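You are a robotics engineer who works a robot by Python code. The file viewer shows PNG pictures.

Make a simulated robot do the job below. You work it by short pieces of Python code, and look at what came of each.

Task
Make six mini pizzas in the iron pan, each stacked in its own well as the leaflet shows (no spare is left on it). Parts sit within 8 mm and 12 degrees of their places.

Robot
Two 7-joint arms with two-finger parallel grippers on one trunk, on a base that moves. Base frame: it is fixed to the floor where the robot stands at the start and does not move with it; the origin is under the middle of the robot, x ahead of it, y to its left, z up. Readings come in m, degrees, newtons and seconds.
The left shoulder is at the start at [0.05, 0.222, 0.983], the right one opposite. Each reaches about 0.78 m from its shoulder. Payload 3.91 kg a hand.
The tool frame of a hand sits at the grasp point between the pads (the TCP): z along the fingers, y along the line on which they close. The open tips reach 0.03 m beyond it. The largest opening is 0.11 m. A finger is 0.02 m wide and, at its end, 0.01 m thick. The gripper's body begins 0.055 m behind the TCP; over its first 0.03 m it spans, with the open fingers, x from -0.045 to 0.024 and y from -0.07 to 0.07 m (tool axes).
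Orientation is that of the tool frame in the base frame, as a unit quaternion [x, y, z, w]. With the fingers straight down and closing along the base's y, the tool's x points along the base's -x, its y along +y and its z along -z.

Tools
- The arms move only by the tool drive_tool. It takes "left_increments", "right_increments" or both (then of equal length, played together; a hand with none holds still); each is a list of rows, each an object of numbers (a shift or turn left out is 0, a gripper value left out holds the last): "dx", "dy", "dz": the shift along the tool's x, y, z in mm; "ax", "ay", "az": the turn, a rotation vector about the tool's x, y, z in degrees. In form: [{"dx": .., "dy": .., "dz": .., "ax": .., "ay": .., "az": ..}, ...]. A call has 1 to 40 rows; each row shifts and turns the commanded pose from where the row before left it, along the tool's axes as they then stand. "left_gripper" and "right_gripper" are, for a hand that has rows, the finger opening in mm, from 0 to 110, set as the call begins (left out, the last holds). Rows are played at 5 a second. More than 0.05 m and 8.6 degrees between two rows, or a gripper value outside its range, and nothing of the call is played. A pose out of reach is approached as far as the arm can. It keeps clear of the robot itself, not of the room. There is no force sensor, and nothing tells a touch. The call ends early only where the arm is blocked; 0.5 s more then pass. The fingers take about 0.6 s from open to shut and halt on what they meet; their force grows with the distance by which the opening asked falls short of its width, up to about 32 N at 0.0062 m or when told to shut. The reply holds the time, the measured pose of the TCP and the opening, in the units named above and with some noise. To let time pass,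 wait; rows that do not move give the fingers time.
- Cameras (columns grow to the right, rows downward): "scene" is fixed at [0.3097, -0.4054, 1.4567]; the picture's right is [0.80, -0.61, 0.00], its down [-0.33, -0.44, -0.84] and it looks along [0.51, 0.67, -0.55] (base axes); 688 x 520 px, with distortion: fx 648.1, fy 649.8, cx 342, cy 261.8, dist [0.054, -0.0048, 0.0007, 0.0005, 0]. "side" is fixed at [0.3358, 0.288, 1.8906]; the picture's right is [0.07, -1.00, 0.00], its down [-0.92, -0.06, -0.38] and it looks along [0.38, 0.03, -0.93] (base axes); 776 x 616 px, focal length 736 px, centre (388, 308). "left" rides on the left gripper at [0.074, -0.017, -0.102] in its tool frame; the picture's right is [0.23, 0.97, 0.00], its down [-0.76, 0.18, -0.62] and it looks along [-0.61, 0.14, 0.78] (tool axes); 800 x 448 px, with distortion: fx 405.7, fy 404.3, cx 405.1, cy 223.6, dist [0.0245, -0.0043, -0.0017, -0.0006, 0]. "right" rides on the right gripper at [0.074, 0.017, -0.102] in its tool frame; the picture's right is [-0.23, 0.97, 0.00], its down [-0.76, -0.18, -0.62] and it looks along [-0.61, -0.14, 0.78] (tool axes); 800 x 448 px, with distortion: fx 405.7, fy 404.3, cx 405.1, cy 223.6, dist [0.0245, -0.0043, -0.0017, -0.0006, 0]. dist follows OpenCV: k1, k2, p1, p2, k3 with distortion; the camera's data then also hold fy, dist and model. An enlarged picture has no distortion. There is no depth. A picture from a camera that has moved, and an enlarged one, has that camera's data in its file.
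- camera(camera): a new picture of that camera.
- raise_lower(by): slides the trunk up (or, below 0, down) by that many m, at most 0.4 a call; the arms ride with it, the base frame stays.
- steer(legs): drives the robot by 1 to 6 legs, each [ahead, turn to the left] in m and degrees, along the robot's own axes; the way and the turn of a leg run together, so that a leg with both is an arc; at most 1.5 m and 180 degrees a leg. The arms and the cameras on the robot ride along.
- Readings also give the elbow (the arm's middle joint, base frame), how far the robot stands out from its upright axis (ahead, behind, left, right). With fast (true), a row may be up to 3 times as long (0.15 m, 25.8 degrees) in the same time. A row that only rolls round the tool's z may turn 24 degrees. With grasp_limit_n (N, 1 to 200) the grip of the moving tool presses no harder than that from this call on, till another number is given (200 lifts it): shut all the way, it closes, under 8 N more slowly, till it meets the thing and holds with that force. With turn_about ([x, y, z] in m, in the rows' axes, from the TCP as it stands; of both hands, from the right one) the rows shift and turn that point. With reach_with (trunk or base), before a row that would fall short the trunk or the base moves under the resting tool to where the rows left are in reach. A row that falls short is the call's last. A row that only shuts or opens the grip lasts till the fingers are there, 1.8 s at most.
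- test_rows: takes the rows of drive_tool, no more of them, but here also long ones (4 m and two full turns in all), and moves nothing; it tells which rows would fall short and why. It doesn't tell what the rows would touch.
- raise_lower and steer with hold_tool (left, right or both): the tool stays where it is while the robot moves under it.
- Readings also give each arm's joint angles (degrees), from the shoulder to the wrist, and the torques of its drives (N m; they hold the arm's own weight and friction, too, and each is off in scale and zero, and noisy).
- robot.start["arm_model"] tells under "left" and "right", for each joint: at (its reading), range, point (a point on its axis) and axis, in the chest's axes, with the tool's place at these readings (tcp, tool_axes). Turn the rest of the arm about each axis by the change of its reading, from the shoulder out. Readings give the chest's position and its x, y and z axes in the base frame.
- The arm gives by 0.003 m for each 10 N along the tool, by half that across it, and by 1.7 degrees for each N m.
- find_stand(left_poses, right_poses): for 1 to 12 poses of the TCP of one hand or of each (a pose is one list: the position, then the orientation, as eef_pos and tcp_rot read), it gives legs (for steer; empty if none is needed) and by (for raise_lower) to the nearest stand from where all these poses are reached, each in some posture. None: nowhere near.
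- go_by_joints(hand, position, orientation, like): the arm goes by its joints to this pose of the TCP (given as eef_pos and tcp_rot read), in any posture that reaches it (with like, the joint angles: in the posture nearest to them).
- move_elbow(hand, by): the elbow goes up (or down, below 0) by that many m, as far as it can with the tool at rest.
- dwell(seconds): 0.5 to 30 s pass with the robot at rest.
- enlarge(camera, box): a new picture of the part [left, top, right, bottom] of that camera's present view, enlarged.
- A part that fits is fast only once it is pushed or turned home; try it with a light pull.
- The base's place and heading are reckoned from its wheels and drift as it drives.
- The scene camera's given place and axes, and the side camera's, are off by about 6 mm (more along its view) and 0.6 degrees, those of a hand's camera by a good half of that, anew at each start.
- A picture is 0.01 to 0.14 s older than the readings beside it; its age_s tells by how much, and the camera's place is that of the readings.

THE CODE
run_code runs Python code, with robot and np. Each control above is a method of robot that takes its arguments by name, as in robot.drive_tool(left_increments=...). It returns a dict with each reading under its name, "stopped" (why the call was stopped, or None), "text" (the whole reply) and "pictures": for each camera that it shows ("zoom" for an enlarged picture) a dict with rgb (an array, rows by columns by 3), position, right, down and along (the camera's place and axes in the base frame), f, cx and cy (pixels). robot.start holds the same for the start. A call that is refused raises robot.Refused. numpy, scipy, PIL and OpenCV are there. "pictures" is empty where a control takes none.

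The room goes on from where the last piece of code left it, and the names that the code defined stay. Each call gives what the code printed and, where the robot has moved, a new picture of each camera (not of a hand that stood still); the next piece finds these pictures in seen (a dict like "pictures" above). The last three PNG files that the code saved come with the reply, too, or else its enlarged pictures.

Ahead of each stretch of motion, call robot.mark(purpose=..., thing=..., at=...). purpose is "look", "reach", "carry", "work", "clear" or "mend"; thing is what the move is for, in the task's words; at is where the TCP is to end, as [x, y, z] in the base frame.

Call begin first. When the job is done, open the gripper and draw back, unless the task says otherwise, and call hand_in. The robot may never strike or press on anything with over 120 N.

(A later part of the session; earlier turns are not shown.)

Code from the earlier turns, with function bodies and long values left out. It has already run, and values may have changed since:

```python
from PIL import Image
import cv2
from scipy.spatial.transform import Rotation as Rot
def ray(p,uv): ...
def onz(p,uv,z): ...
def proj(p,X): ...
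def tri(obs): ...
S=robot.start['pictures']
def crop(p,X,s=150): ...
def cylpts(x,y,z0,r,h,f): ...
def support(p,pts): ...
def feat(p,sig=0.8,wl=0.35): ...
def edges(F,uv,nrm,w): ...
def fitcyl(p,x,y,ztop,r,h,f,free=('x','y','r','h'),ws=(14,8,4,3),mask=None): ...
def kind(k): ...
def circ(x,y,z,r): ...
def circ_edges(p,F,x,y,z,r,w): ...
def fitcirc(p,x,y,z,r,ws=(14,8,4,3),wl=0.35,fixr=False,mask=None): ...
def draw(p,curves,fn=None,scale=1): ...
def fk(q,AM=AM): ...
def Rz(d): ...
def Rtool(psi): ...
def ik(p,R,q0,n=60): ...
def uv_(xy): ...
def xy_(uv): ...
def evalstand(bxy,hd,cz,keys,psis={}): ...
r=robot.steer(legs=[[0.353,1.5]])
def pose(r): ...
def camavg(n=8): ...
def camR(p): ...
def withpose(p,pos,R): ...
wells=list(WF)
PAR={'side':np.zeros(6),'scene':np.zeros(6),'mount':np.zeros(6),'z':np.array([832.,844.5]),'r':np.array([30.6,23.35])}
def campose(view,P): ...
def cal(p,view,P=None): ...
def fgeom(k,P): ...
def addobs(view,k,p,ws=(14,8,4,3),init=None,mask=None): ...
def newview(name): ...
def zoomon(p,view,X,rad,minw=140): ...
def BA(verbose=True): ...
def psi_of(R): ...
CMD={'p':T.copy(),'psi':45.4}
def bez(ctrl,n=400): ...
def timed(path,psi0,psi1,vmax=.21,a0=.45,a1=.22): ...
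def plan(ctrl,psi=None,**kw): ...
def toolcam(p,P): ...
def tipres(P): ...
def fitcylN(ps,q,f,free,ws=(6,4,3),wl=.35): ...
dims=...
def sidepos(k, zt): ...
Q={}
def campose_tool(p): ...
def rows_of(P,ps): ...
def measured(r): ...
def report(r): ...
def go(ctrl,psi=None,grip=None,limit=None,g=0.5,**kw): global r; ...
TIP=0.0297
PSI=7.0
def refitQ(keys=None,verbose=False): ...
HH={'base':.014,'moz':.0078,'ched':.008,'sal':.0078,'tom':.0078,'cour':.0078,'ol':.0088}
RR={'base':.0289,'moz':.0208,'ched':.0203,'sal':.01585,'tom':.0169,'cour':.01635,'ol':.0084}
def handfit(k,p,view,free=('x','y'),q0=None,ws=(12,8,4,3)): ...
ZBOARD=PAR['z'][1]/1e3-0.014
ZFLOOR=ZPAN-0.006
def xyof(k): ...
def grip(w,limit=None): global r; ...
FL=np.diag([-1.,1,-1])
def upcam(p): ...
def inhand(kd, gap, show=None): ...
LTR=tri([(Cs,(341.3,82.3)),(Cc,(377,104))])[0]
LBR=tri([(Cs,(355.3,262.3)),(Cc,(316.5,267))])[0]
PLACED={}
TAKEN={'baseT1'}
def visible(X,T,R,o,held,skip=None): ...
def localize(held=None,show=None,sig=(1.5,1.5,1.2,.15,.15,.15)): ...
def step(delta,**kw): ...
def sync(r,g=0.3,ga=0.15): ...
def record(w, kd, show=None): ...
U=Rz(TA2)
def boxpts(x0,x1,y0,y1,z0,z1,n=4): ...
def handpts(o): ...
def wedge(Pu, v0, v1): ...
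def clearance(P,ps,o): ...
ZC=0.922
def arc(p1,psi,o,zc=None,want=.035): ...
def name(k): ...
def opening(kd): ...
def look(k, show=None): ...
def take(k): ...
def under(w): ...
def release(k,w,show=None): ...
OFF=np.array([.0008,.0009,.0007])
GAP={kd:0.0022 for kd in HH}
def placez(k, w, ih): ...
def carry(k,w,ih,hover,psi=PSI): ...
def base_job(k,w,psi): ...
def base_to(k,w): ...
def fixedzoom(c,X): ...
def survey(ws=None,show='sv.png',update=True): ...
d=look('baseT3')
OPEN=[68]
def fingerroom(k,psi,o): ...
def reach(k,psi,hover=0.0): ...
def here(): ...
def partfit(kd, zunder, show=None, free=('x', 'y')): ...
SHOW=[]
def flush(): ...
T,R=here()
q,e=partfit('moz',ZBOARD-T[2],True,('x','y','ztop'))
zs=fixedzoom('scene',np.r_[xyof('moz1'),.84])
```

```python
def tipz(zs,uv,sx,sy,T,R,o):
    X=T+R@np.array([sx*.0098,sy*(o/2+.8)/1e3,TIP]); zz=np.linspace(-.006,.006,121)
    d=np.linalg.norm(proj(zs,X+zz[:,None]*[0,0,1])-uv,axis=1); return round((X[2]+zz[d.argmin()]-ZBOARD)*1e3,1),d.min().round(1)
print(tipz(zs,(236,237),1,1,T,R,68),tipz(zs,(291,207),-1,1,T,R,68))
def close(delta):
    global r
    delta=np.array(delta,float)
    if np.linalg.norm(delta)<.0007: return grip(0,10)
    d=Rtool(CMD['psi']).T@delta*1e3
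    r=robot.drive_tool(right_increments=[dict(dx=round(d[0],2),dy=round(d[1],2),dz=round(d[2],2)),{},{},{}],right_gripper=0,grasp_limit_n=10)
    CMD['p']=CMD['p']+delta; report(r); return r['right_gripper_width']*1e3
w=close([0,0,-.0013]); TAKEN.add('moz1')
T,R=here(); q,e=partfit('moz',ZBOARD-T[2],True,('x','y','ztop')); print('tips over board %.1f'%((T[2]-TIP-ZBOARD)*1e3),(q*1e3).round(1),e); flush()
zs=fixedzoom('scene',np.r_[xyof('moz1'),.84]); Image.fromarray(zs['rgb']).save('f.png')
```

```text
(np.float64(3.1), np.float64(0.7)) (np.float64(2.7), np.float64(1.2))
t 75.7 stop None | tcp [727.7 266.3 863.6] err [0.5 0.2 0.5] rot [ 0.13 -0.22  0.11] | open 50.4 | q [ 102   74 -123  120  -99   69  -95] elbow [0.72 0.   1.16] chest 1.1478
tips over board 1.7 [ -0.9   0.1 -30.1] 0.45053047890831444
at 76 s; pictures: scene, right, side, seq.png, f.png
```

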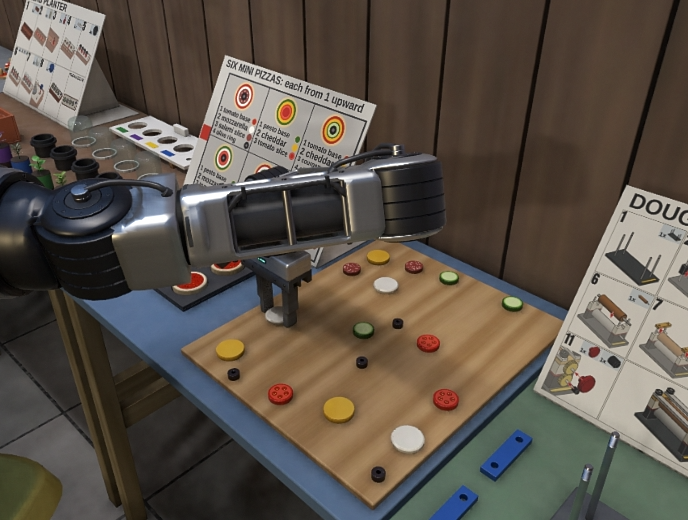

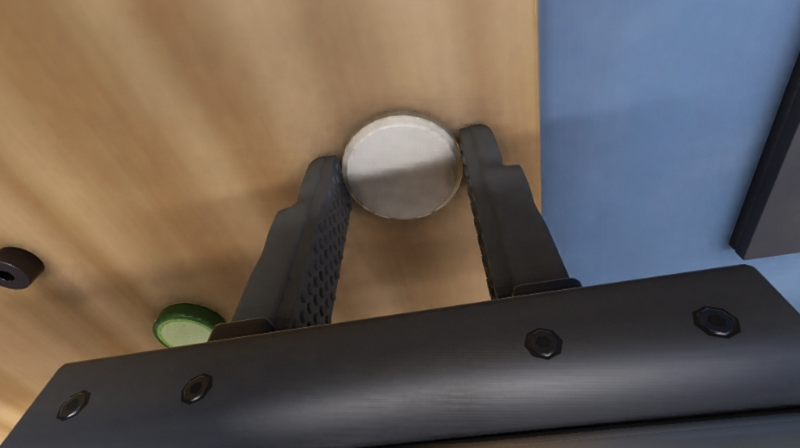

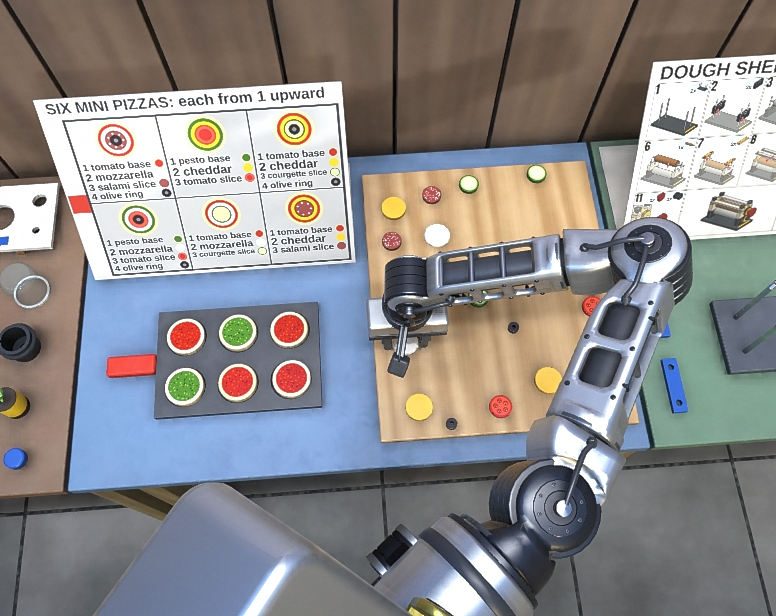

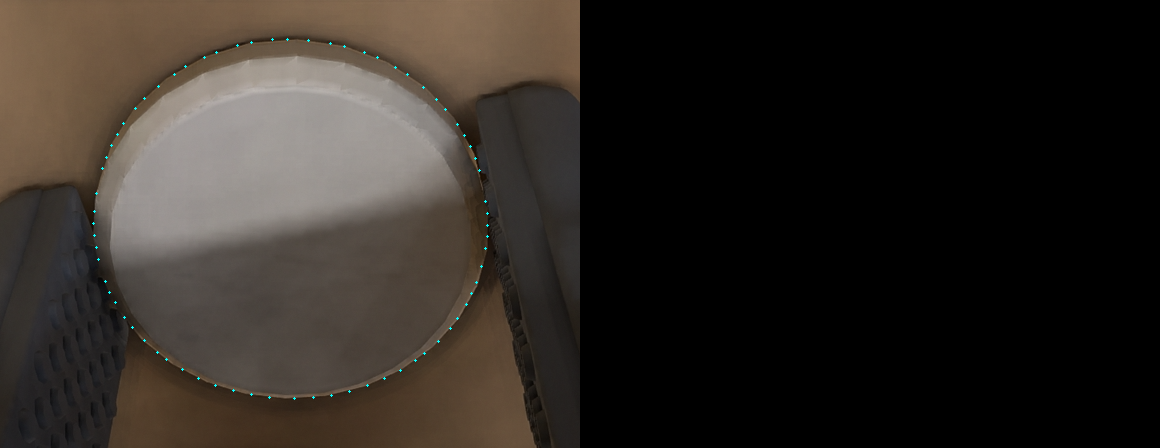

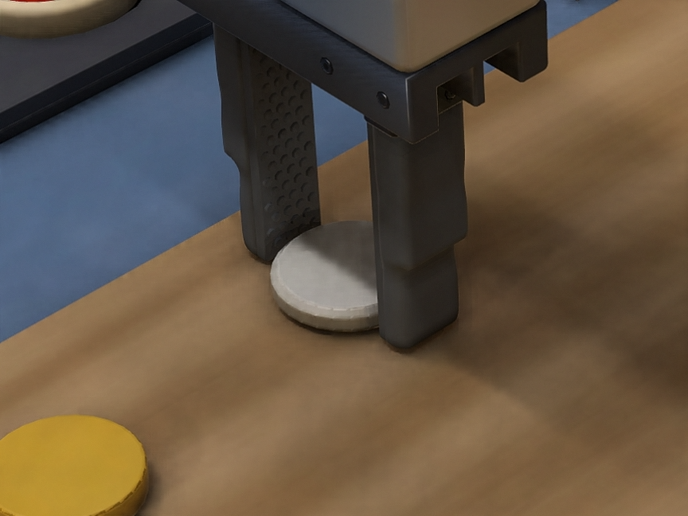

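```python
def seat(w): return (xyof(w)+np.array([PLACED[w][-1]['x'],PLACED[w][-1]['y']]))/2
def placez(k,w,ih):
    rim=.0008 if PLACED[w][-1]['kind']=='base' else 0
    z=under(w)+.0009-ih[2]
    if RR[PLACED[w][-1]['kind']]>RR[kind(k)]-.001: z=max(z,under(w)+rim+TIP+.0016)
    return z
def bring(k,w,ih,psi=PSI):
    kd=kind(k); tgt=np.r_[seat(w)-(Rz(psi)@ih)[:2],placez(k,w,ih)]
    robot.mark(purpose='carry',thing=name(k),at=(tgt+OFF).round(4).tolist())
    go(arc(tgt+OFF,psi,RR[kd]*2e3,zc=max(ZC,tgt[2]+.045)),psi,g=0.3,a1=.15)
    T,R=here()
    try:
        T2,R2,c=localize(kd)
        if np.linalg.norm(T2-T)<.003: T=(T+T2)/2
    except Exception as ex: print('no fix',ex)
    q,e=partfit(kd,ih[2],True)
    if np.linalg.norm(q-ih)>.002 or abs(r['right_gripper_width']*1e3-(RR[kd]*2e3-1))>2.5: flush(); raise RuntimeError('moved in the hand %s'%q)
    err=T+R@FL@q-np.r_[seat(w),under(w)]; print('before letting go',(err*1e3).round(1),'fit',round(e,2)); return T,R,q,err
def letgo(k,w,T,R,o=None):
    kd=kind(k); robot.mark(purpose='clear',thing=name(k),at=CMD['p'].round(4).tolist())
    OPEN[0]=o or opening(kd); grip(OPEN[0])
    q,e=partfit(kd,under(w)-T[2],True); C=T+R@FL@q
    PLACED[w].append(dict(kind=kd,x=C[0],y=C[1],ztop=under(w)+HH[kd],r=RR[kd],h=HH[kd]))
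    print(w,kd,'from well centre',((C[:2]-xyof(w))*1e3).round(1),'fit',round(e,2))
ih=np.array([-.0004,0,-.0310])
T,R,q,err=bring('moz1','A1',ih)
if np.hypot(*err[:2])<.003 and err[2]<.0035: letgo('moz1','A1',T,R)
flush()
```

```text
path: clearance 96 mm, nearest to shoulder 0.313, bend [-0.  0.] ok
t 79.5 stop None | tcp [722.6 603.6 870.6] err [ 0.4 -2.1  0.1] rot [-0.13  0.22  0.11] | open 40.6 | q [  88    5 -109   43  -77   75 -106] elbow [0.66 0.33 1.13] chest 1.1476
located [721.4 603.7 869.1] d [-0.89  0.14 -1.06  0.03 -0.18  0.08] n {'A1s': 25, 'A2s': 65, 'A3s': 41, 'B2s': 21} med 0.24
before letting go [ 0.  -1.8  0.6] fit 0.9
t 80.0 stop None | tcp [722.7 603.5 870.5] err [ 0.4 -1.6 -0. ] rot [-0.13  0.22 -0.  ] | open 52.6 | q [  88    5 -109   43  -77   75 -106] elbow [0.66 0.33 1.13] chest 1.1476
A1 moz from well centre [ 0.1 -2. ] fit 1.43
at 80 s; pictures: scene, right, side, seq.png
```

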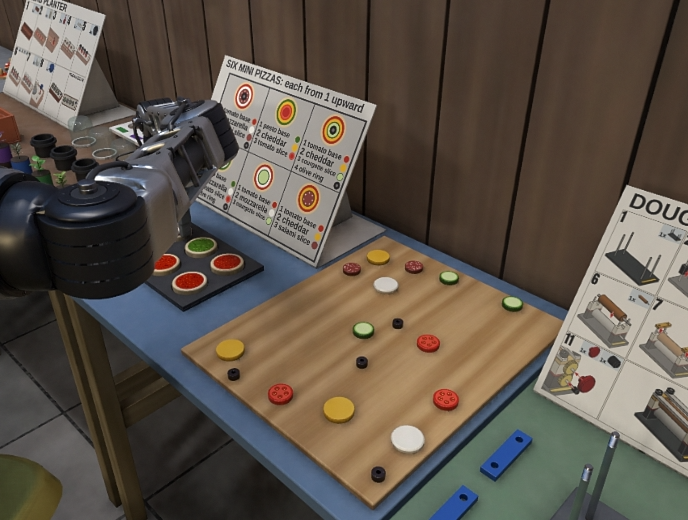

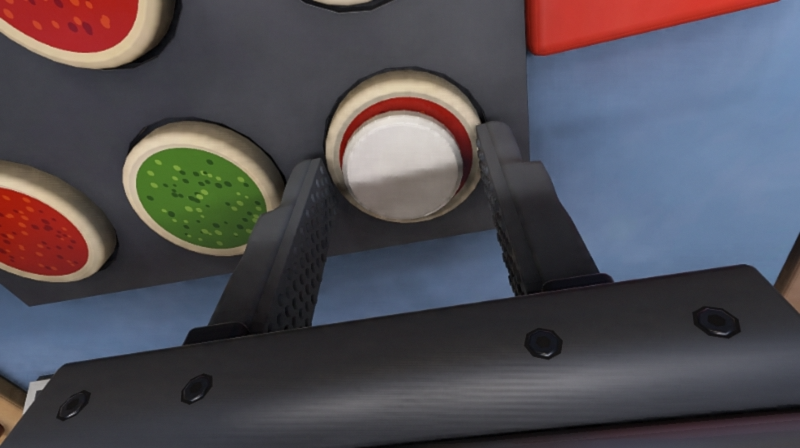

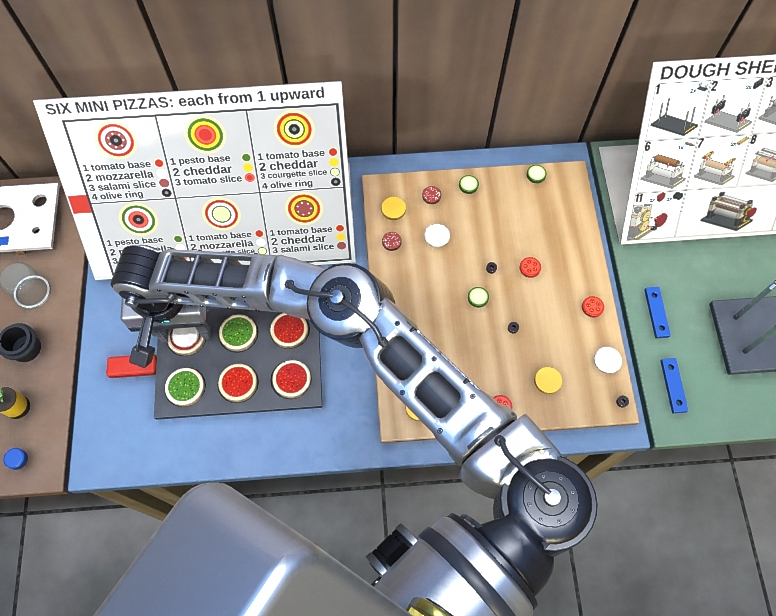

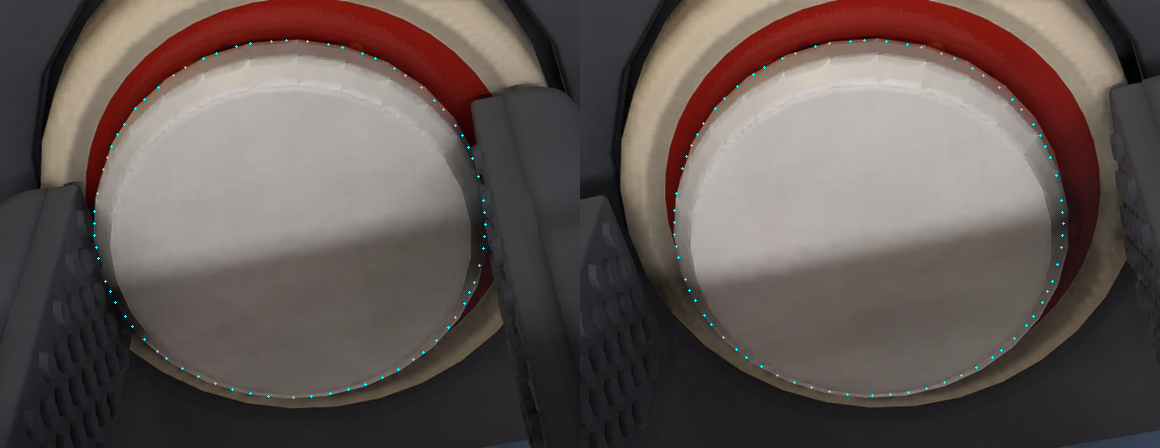

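```python
RR['moz']=.021
tgt=np.r_[xyof('ched3'),ZBOARD+GAP['ched']+TIP]
ctrl=arc(tgt,6.85,53); P,ps,rows=plan(ctrl,6.85,a1=.18)
cl=clearance(P,ps,53)
print(np.c_[(P@U*1e3).round(0),(cl*1e3).round(0)])
print(robot.test_rows(right_increments=rows)['text'])
```

```text
path: clearance 12 mm, nearest to shoulder 0.386, bend [-0.32 -0.24] SHORT -8.0
[[789. 515. 871.  96.]
 [789. 514. 881. 102.]
 [783. 499. 901. 117.]
 [771. 462. 911. 132.]
 [764. 422. 915. 141.]
 [761. 381. 918. 144.]
 [765. 340. 919. 142.]
 [775. 301. 920. 133.]
 [794. 264. 920. 117.]
 [820. 233. 920.  94.]
 [852. 208. 918.  65.]
 [889. 190. 916.  34.]
 [926. 180. 912.  23.]
 [957. 176. 905.  12.]
 [980. 176. 895.  13.]
 [989. 177. 879.  12.]
 [990. 177. 868.  12.]
 [990. 177. 863.  12.]]
every row is in reach
at 80 s; pictures: scene, side
```

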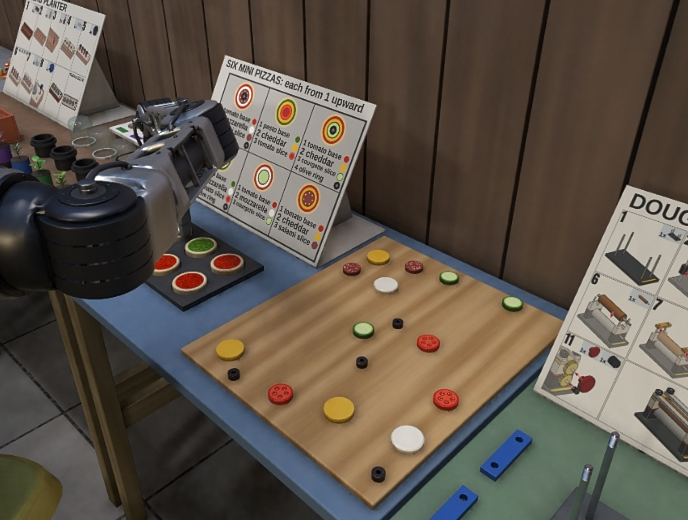

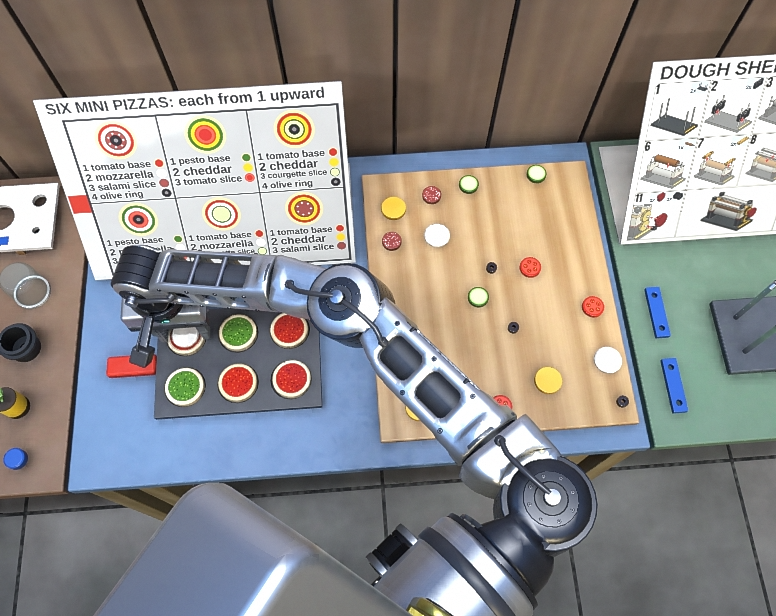

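```python
edge=np.linspace(LBR,LTR,40); foot=np.array([U@[u,.2456,.8205] for u in np.linspace(.9,1.09,30)])
a=cal(robot.enlarge(camera='scene',box=[200,90,440,280])['pictures']['zoom'],'scene'); draw(a,[edge,foot],'a.png',1.6)
b=cal(robot.enlarge(camera='side',box=[230,70,480,270])['pictures']['zoom'],'side'); draw(b,[edge,foot],'b.png',1.5)
def uvz(*a): return U@np.array(a)/1e3
p0=CMD['p'].copy(); A_=np.r_[p0[:2],ZC]; tg=tgt+OFF
ctrl=[A_,A_,uvz(760,240,922),uvz(830,100,922),uvz(975,140,922),np.r_[tg[:2],ZC],tg]
P,ps,rows=plan(ctrl,6.85,a1=.12); cl=clearance(P-OFF,ps,53)
print(np.c_[((P-OFF)@U*1e3).round(0),(cl*1e3).round(0)])
```

```text
[[788. 514. 870.  97.]
 [788. 514. 880. 102.]
 [787. 498. 902. 114.]
 [787. 459. 912. 119.]
 [790. 417. 916. 119.]
 [794. 376. 918. 116.]
 [802. 335. 919. 110.]
 [813. 295. 920. 100.]
 [828. 257. 920.  88.]
 [848. 220. 920.  70.]
 [874. 190. 920.  49.]
 [904. 169. 918.  39.]
 [934. 160. 915.  37.]
 [960. 161. 909.  28.]
 [978. 167. 900.  22.]
 [987. 173. 887.  15.]
 [990. 176. 875.  13.]
 [990. 177. 867.  12.]
 [990. 177. 863.  12.]]
at 80 s; pictures: a.png, b.png
```

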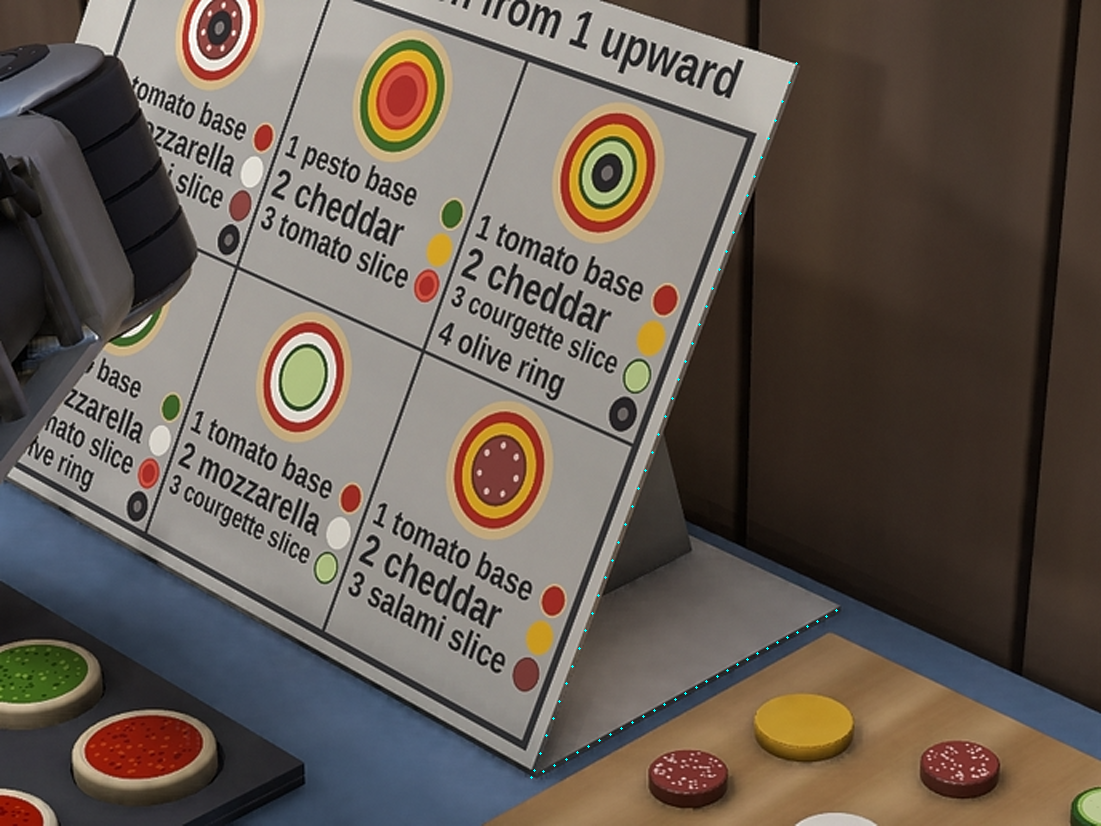

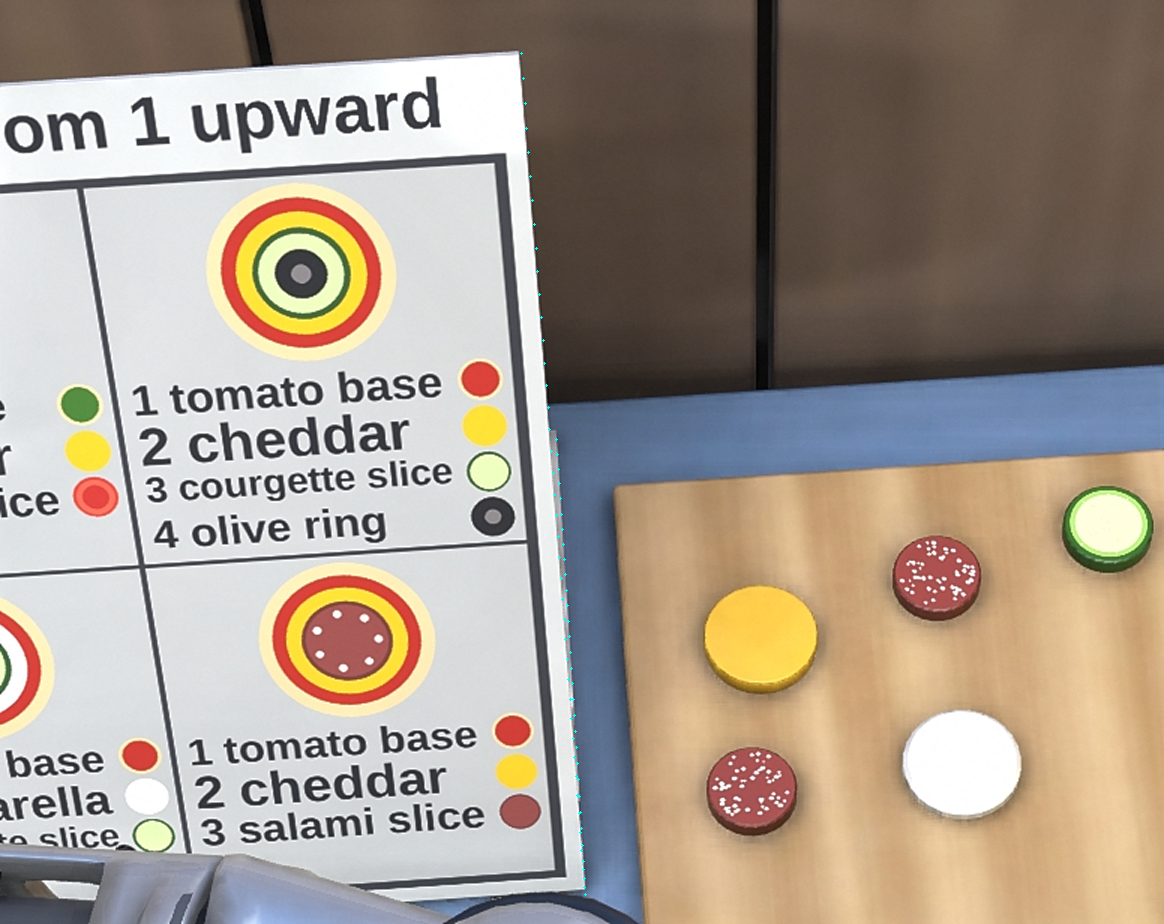

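```python
print(fingerroom('ched3',6.85,53))
robot.mark(purpose='reach',thing='cheddar',at=tg.round(4).tolist())
go(ctrl,6.85,grip=53,g=0.3,a1=.12)
def atpart(k):
    T,R=here(); kd=kind(k); q,e=partfit(kd,ZBOARD-T[2],False,('x','y','ztop'))
    zu=(ZBOARD-T[2]+q[2])/2; q2,e=partfit(kd,zu,True)
    print(k,'tips over board: readings %.1f, picture %.1f'%((T[2]-TIP-ZBOARD)*1e3,(-q[2]-TIP)*1e3),'part at',(q2*1e3).round(1),'fit',round(e,2)); return q2
q=atpart('ched3'); survey(['A1'],None); flush()
robot_z=robot.enlarge(camera='side',box=[300,100,480,243])['pictures']['zoom']; Image.fromarray(robot_z['rgb']).save('b.png')
```

```text
(13.5, 'sal2')
t 84.0 stop None | tcp [962.  294.6 863.4] err [-0.8  0.2 -0.7] rot [-0.13  0.22  0.26] | open 52.6 | q [  89   49 -113   48  -74   72 -145] elbow [0.75 0.13 1.14] chest 1.1479
ched3 tips over board: readings 2.0, picture 0.8 part at [ -0.6  -0.3 -31.1] fit 0.8
 survey A1 moz off centre [ 0.3 -1.4] fit 0.78
at 84 s; pictures: scene, right, side, seq.png, b.png
```

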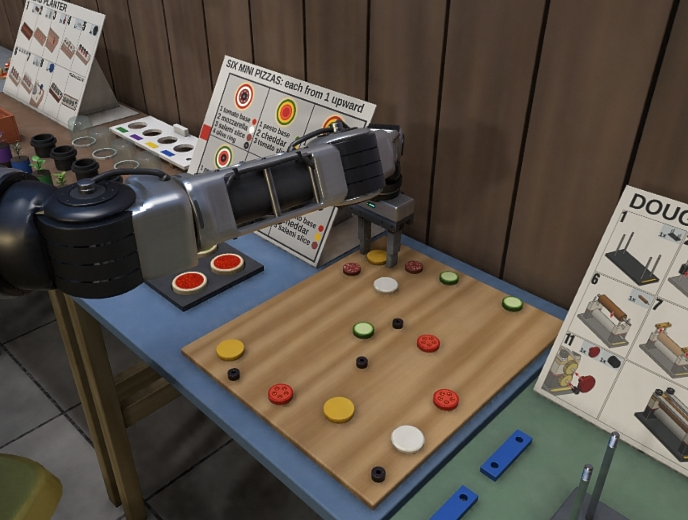

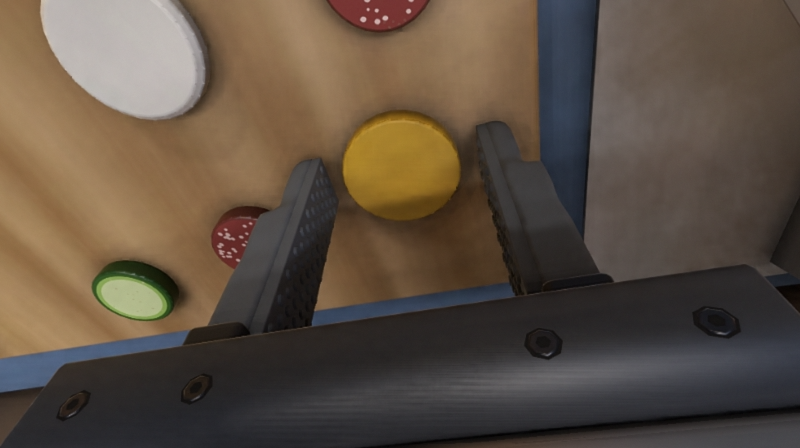

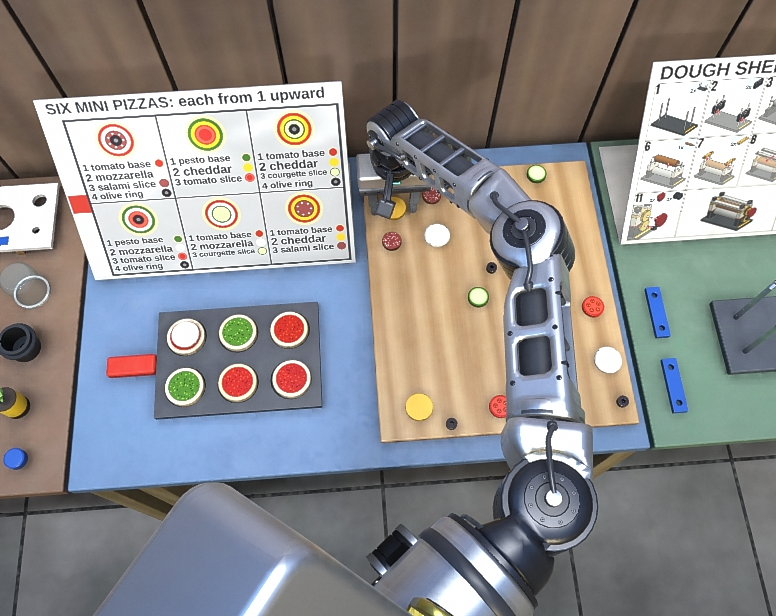

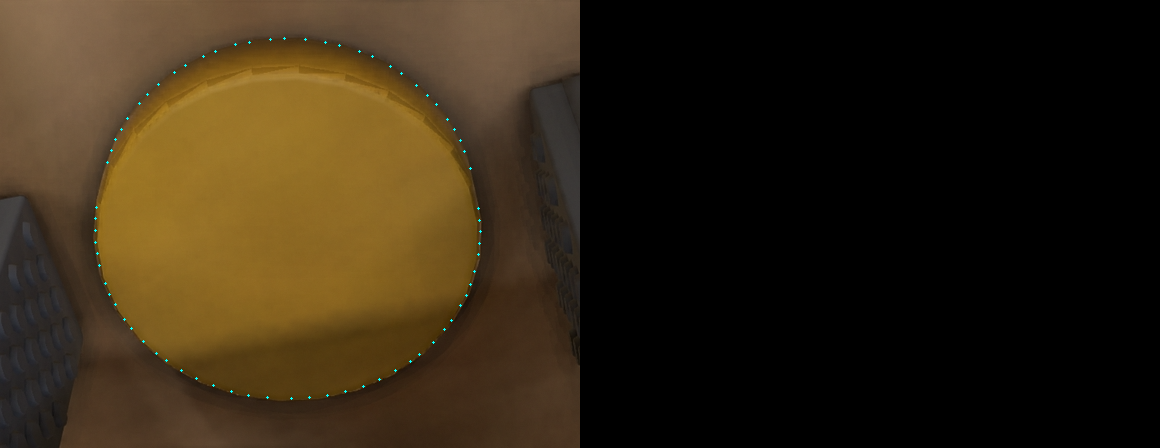

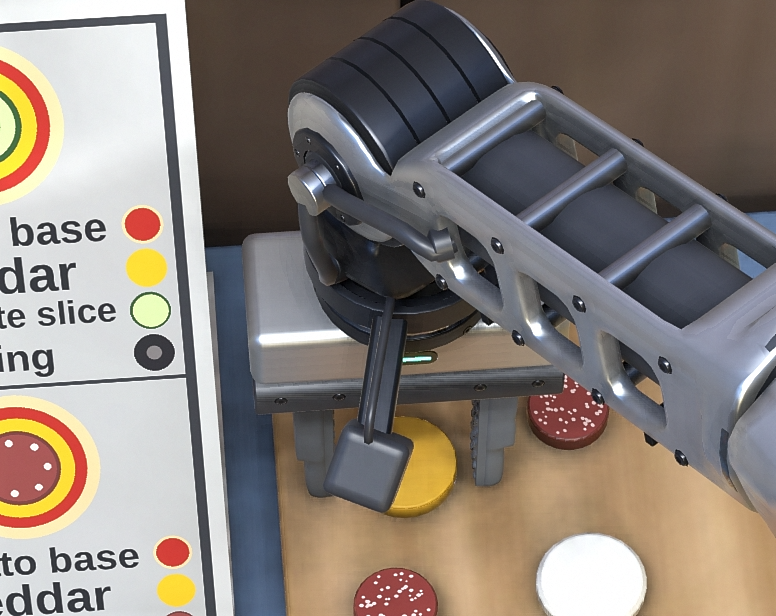

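```python
def take2(k,q):
    kd=kind(k); w=grip(0,10); TAKEN.add(k)
    if abs(w-(RR[kd]*2e3-1))>2.5: raise RuntimeError('odd width %.1f'%w)
    ih,e=partfit(kd,q[2],False); print('in hand',(ih*1e3).round(1),'fit',round(e,2)); return ih
def bring(k,w,ih,psi=PSI,via=None):
    kd=kind(k); tgt=np.r_[seat(w)-(Rz(psi)@ih)[:2],placez(k,w,ih)]+OFF
    robot.mark(purpose='carry',thing=name(k),at=tgt.round(4).tolist())
    zc=max(ZC,tgt[2]+.045)
    if via is None: ctrl=arc(tgt,psi,RR[kd]*2e3,zc=zc); kw={}
    else:
        b=np.r_[tgt[:2],zc]; ctrl=[np.r_[CMD['p'][:2],zc]]+via+[b,b,tgt]; kw=dict(a0=.25)
        P,ps,rows=plan(ctrl,psi,a1=.15,**kw); cl=clearance(P-OFF,ps,45); print('clearance',(cl*1e3).round(0)); assert cl.min()>.010
    go(ctrl,psi,g=0.3,a1=.15,**kw)
    T,R=here()
    try:
        T2,R2,c=localize(kd)
        if np.linalg.norm(T2-T)<.003: T=(T+T2)/2
    except Exception as ex: print('no fix',ex)
    q,e=partfit(kd,ih[2],True)
    if np.linalg.norm(q-ih)>.002 or abs(r['right_gripper_width']*1e3-(RR[kd]*2e3-1))>2.5: flush(); raise RuntimeError('moved in the hand %s'%q)
    err=T+R@FL@q-np.r_[seat(w),under(w)]; print('before letting go',(err*1e3).round(1),'fit',round(e,2)); return T,R,q,err
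ih=take2('ched3',q)
T,R,q,err=bring('ched3','A2',ih,via=[uvz(975,140,922),uvz(830,100,922),uvz(770,230,922)])
if np.hypot(*err[:2])<.003 and err[2]<.0035: letgo('ched3','A2',T,R,53)
flush()
```

```text
t 85.4 stop None | tcp [961.9 294.7 863.3] err [-0.7  0.3 -0.6] rot [-0.01  0.23 -0.2 ] | open 40.0 | q [  89   49 -113   48  -74   72 -145] elbow [0.75 0.13 1.14] chest 1.1479
in hand [ -0.5   0.  -31.1] fit 1.24
clearance [ 12.  12.  14.  23.  33.  47.  54.  73.  91. 104. 112. 116. 117. 115. 110. 103.  98.  96.]
t 89.1 stop None | tcp [732.5 527.2 870.2] err [ 0.2  1.  -0.3] rot [-0.01  0.23 -0.35] | open 40.0 | q [  92   24 -112   71  -80   71  -96] elbow [0.71 0.25 1.15] chest 1.1477
located [731.2 525.4 869.2] d [-0.91 -0.95 -1.05  0.   -0.21  0.07] n {'A1s': 37, 'A2s': 24, 'A3s': 72, 'B3s': 20} med 0.24
before letting go [-0.4  0.   0.6] fit 0.93
t 89.7 stop None | tcp [732.5 524.6 869. ] err [ 0.1 -1.9 -1.4] rot [-0.01  0.23 -0.35] | open 53.0 | q [  92   24 -112   71  -81   71  -96] elbow [0.72 0.25 1.15] chest 1.1476
A2 ched from well centre [ 0.6 -0. ] fit 1.88
at 90 s; pictures: scene, right, side, seq.png
```

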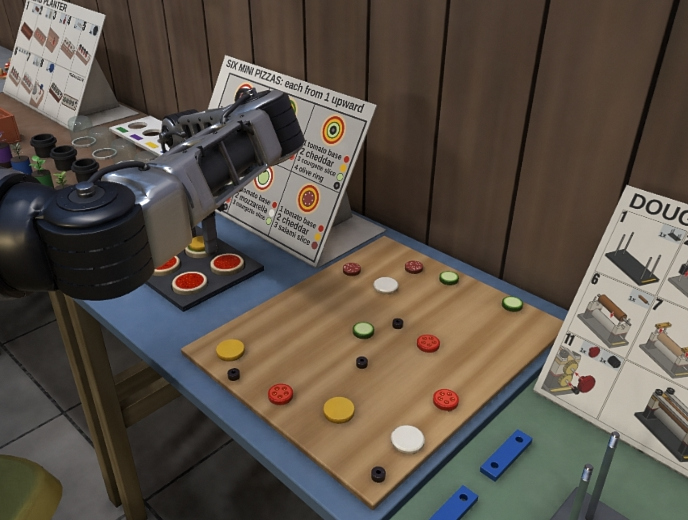

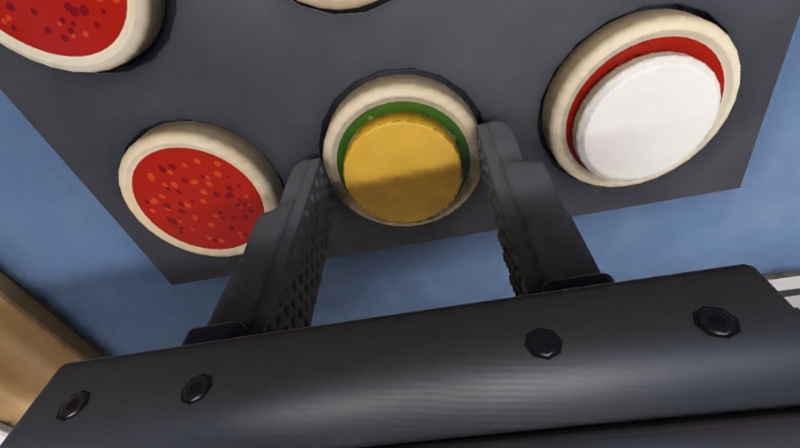

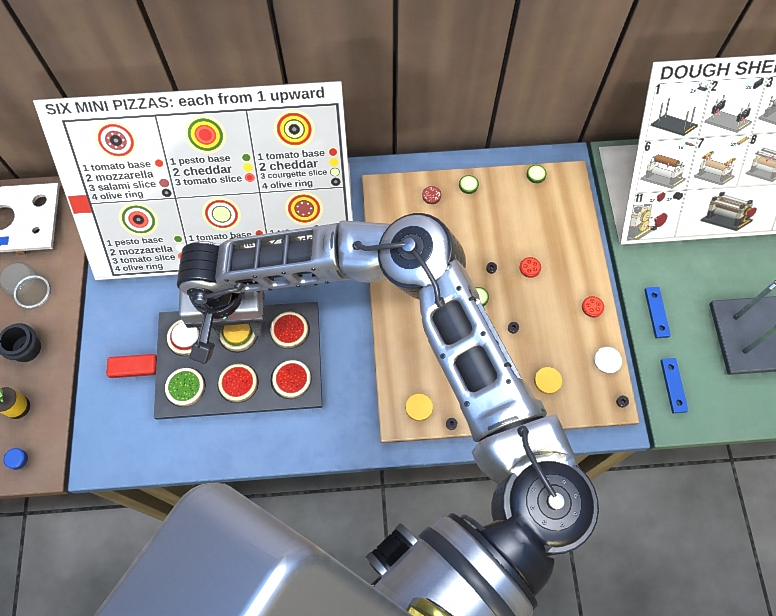

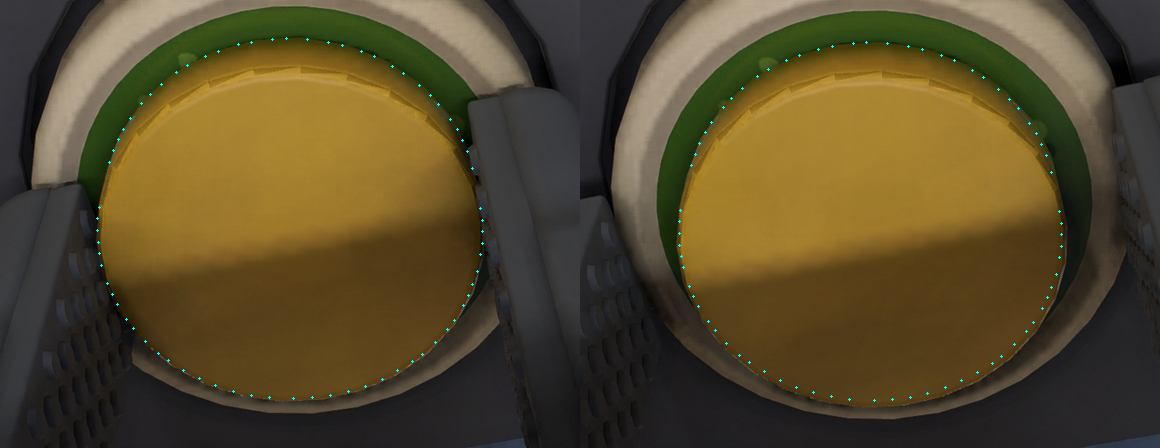

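```python
def under(w):
    if not PLACED.get(w): return ZFLOOR
    q=PLACED[w][-1]; return q['ztop']+(.0007 if q['kind']=='base' else 0)
for w in ('A1','A2'): PLACED[w][-1]['ztop']+=.0007
def placez(k,w,ih):
    z=under(w)+.0009-ih[2]
    return max(z,under(w)+TIP+.0018)
RR['ched']=.0204
def top_job(k,w,psi,o_after=None,psi2=PSI,sv=None):
    reach(k,psi); q=atpart(k)
    if sv: survey(sv,None)
    if np.hypot(*q[:2])>.0035 or not -.0005<-q[2]-TIP<.0042: flush(); raise RuntimeError('grasp pose off')
    ih=take2(k,q)
    T,R,q,err=bring(k,w,ih,psi2)
    if np.hypot(*err[:2])>.003 or err[2]>.0038: flush(); raise RuntimeError('place pose off')
    letgo(k,w,T,R,o_after); flush()
top_job('ched1','A3',7,53,sv=['A2'])
```

```text
finger room (11.4, 'ol1')
path: clearance 96 mm, nearest to shoulder 0.213, bend [-0.  0.] ok
t 92.7 stop None | tcp [626.9 241.9 863.8] err [ 1.2 -0.  -0.3] rot [-0.01  0.23 -0.35] | open 53.0 | q [ 100   77 -125  141 -109   72  -75] elbow [ 0.71 -0.02  1.15] chest 1.1436
ched1 tips over board: readings 3.0, picture 2.2 part at [  0.   -0.6 -32.3] fit 0.5
 survey A2 ched off centre [ 0.  -0.1] fit 0.45
t 93.8 stop None | tcp [627.  241.8 863.6] err [ 1.  -0.1 -0.4] rot [-0.11 -0.01  0.22] | open 40.1 | q [ 100   77 -125  141 -109   72  -75] elbow [ 0.71 -0.02  1.15] chest 1.1436
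in hand [ -0.   -0.  -32.3] fit 0.89
path: clearance 98 mm, nearest to shoulder 0.213, bend [-0.  0.] ok
t 96.5 stop None | tcp [741.2 446.  871.1] err [ 0.4 -1.  -1.2] rot [-0.12  0.11  0.22] | open 39.9 | q [  93   40 -110   90  -88   72  -93] elbow [0.74 0.17 1.15] chest 1.1437
located [740.4 446.1 870.1] d [-1.22 -0.84 -0.76  0.01 -0.   -0.05] n {'A2s': 40, 'A3s': 26} med 0.2
before letting go [ 0.5  0.  -0.5] fit 0.72
t 97.1 stop None | tcp [741.2 446.  871. ] err [ 0.3 -0.7 -0.9] rot [-0.12  0.11  0.22] | open 52.8 | q [  93   40 -110   90  -88   72  -93] elbow [0.74 0.17 1.15] chest 1.1436
A3 ched from well centre [-0.1  0.3] fit 0.64
at 97 s; pictures: scene, right, side, seq.png
```

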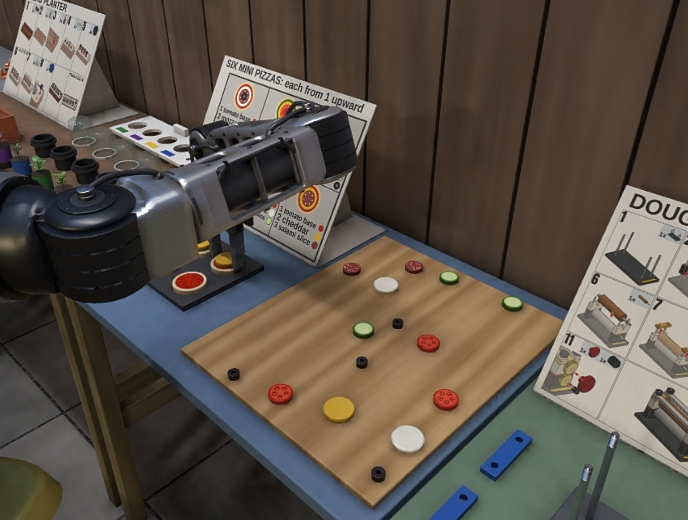

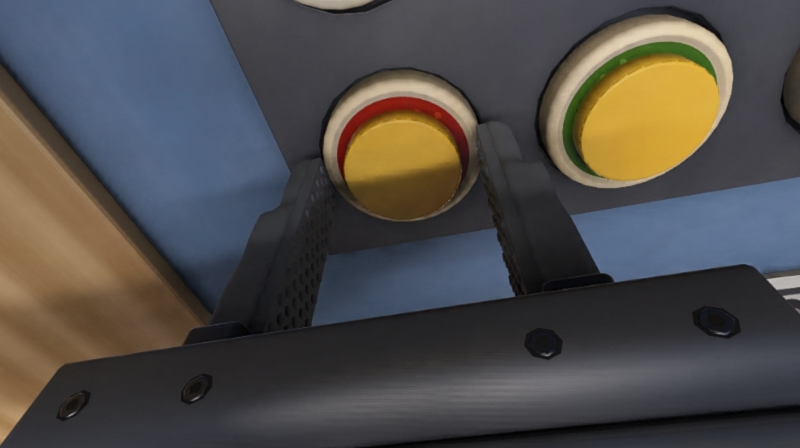

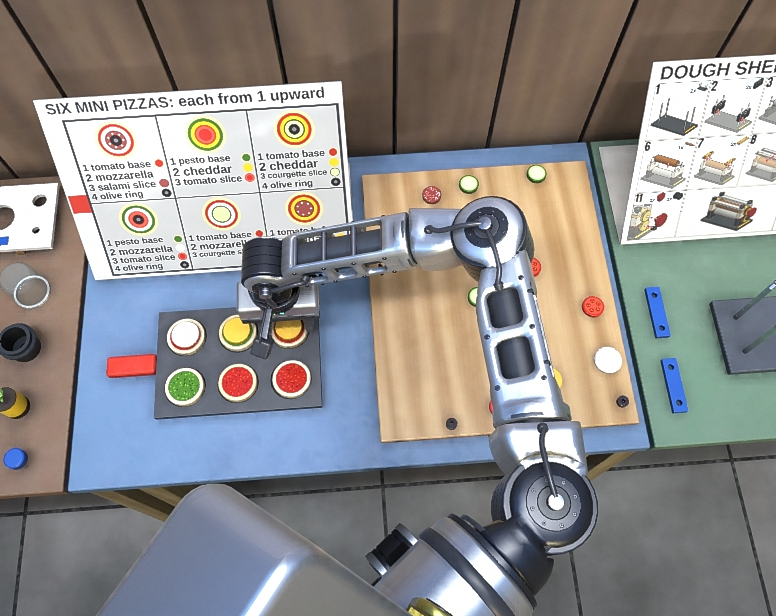

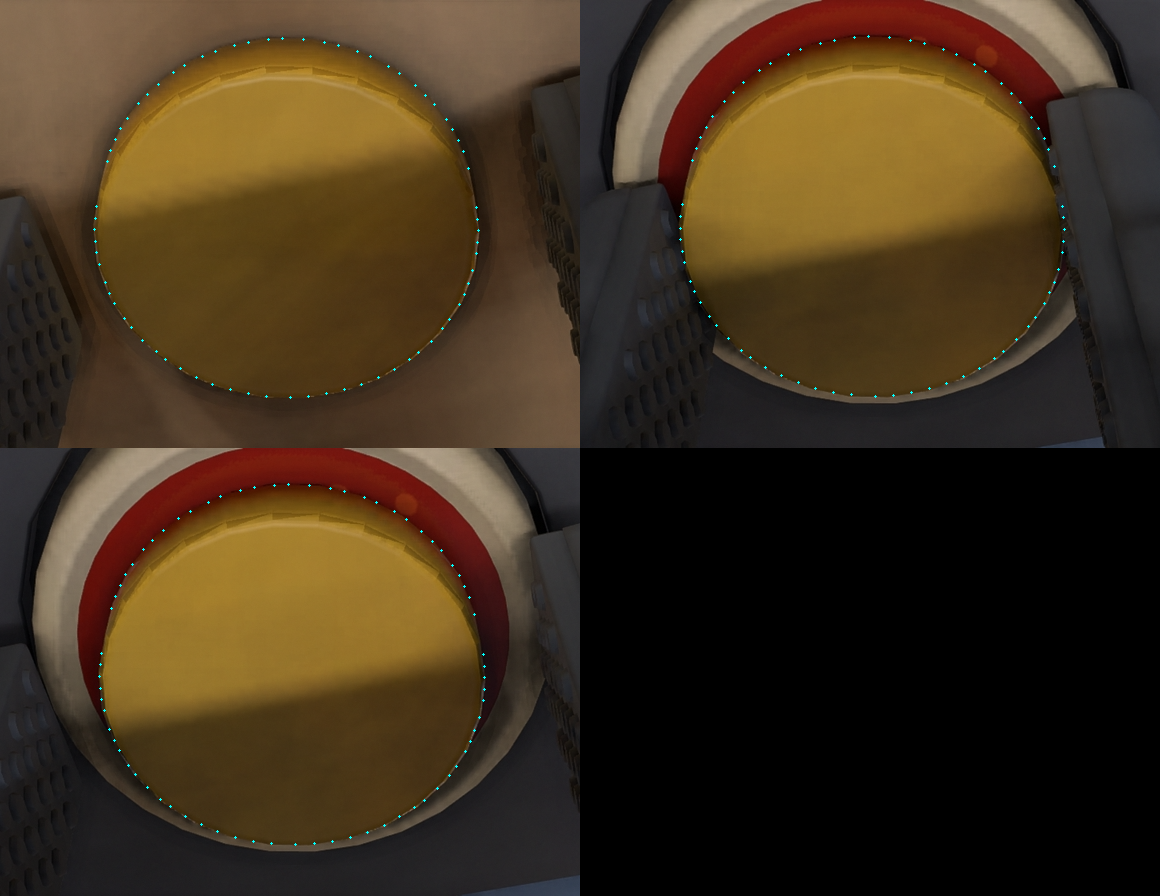

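```python
top_job('moz3','B1',7,53,sv=['A3'])
```

```text
finger room (21.1, 'sal1')
path: clearance 37 mm, nearest to shoulder 0.429, bend [-0.  0.] ok
t 100.0 stop None | tcp [913.7 220.8 864.6] err [-1.6 -0.3  0.5] rot [-0.12  0.11  0.22] | open 52.8 | q [  91   69 -110   76  -85   72 -136] elbow [0.73 0.02 1.15] chest 1.1494
moz3 tips over board: readings 3.0, picture 2.8 part at [  0.2  -0.6 -32.6] fit 0.33
 survey A3 ched off centre [-0.2  0.2] fit 0.24
t 101.2 stop None | tcp [913.6 220.9 864.6] err [-1.2 -0.1  0.3] rot [-0.12  0.11  0.22] | open 41.3 | q [  91   69 -110   76  -85   72 -136] elbow [0.73 0.02 1.15] chest 1.1494
in hand [  0.2  -0.  -32.6] fit 0.52
path: clearance 37 mm, nearest to shoulder 0.434, bend [-0.  0.] ok
t 105.1 stop None | tcp [641.7 596.7 873.9] err [-0.1  0.8  1.3] rot [-0.12  0.11  0.22] | open 41.1 | q [  89    8 -106   64  -84   75  -87] elbow [0.67 0.32 1.14] chest 1.1479
located [642.  596.2 871.8] d [-0.5  -0.68 -2.03  0.01 -0.04  0.01] n {'A1s': 8, 'A3s': 24, 'B1s': 28, 'B2s': 72, 'B3s': 40} med 0.25
before letting go [0.8 1.  1.5] fit 0.71
t 105.6 stop None | tcp [641.6 596.7 873.8] err [-0.2  0.5  0.8] rot [-0.12  0.11  0.22] | open 53.0 | q [  89    8 -106   64  -84   75  -87] elbow [0.67 0.32 1.14] chest 1.1479
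B1 moz from well centre [0.5 0.9] fit 0.4
at 106 s; pictures: scene, right, side, seq.png
```

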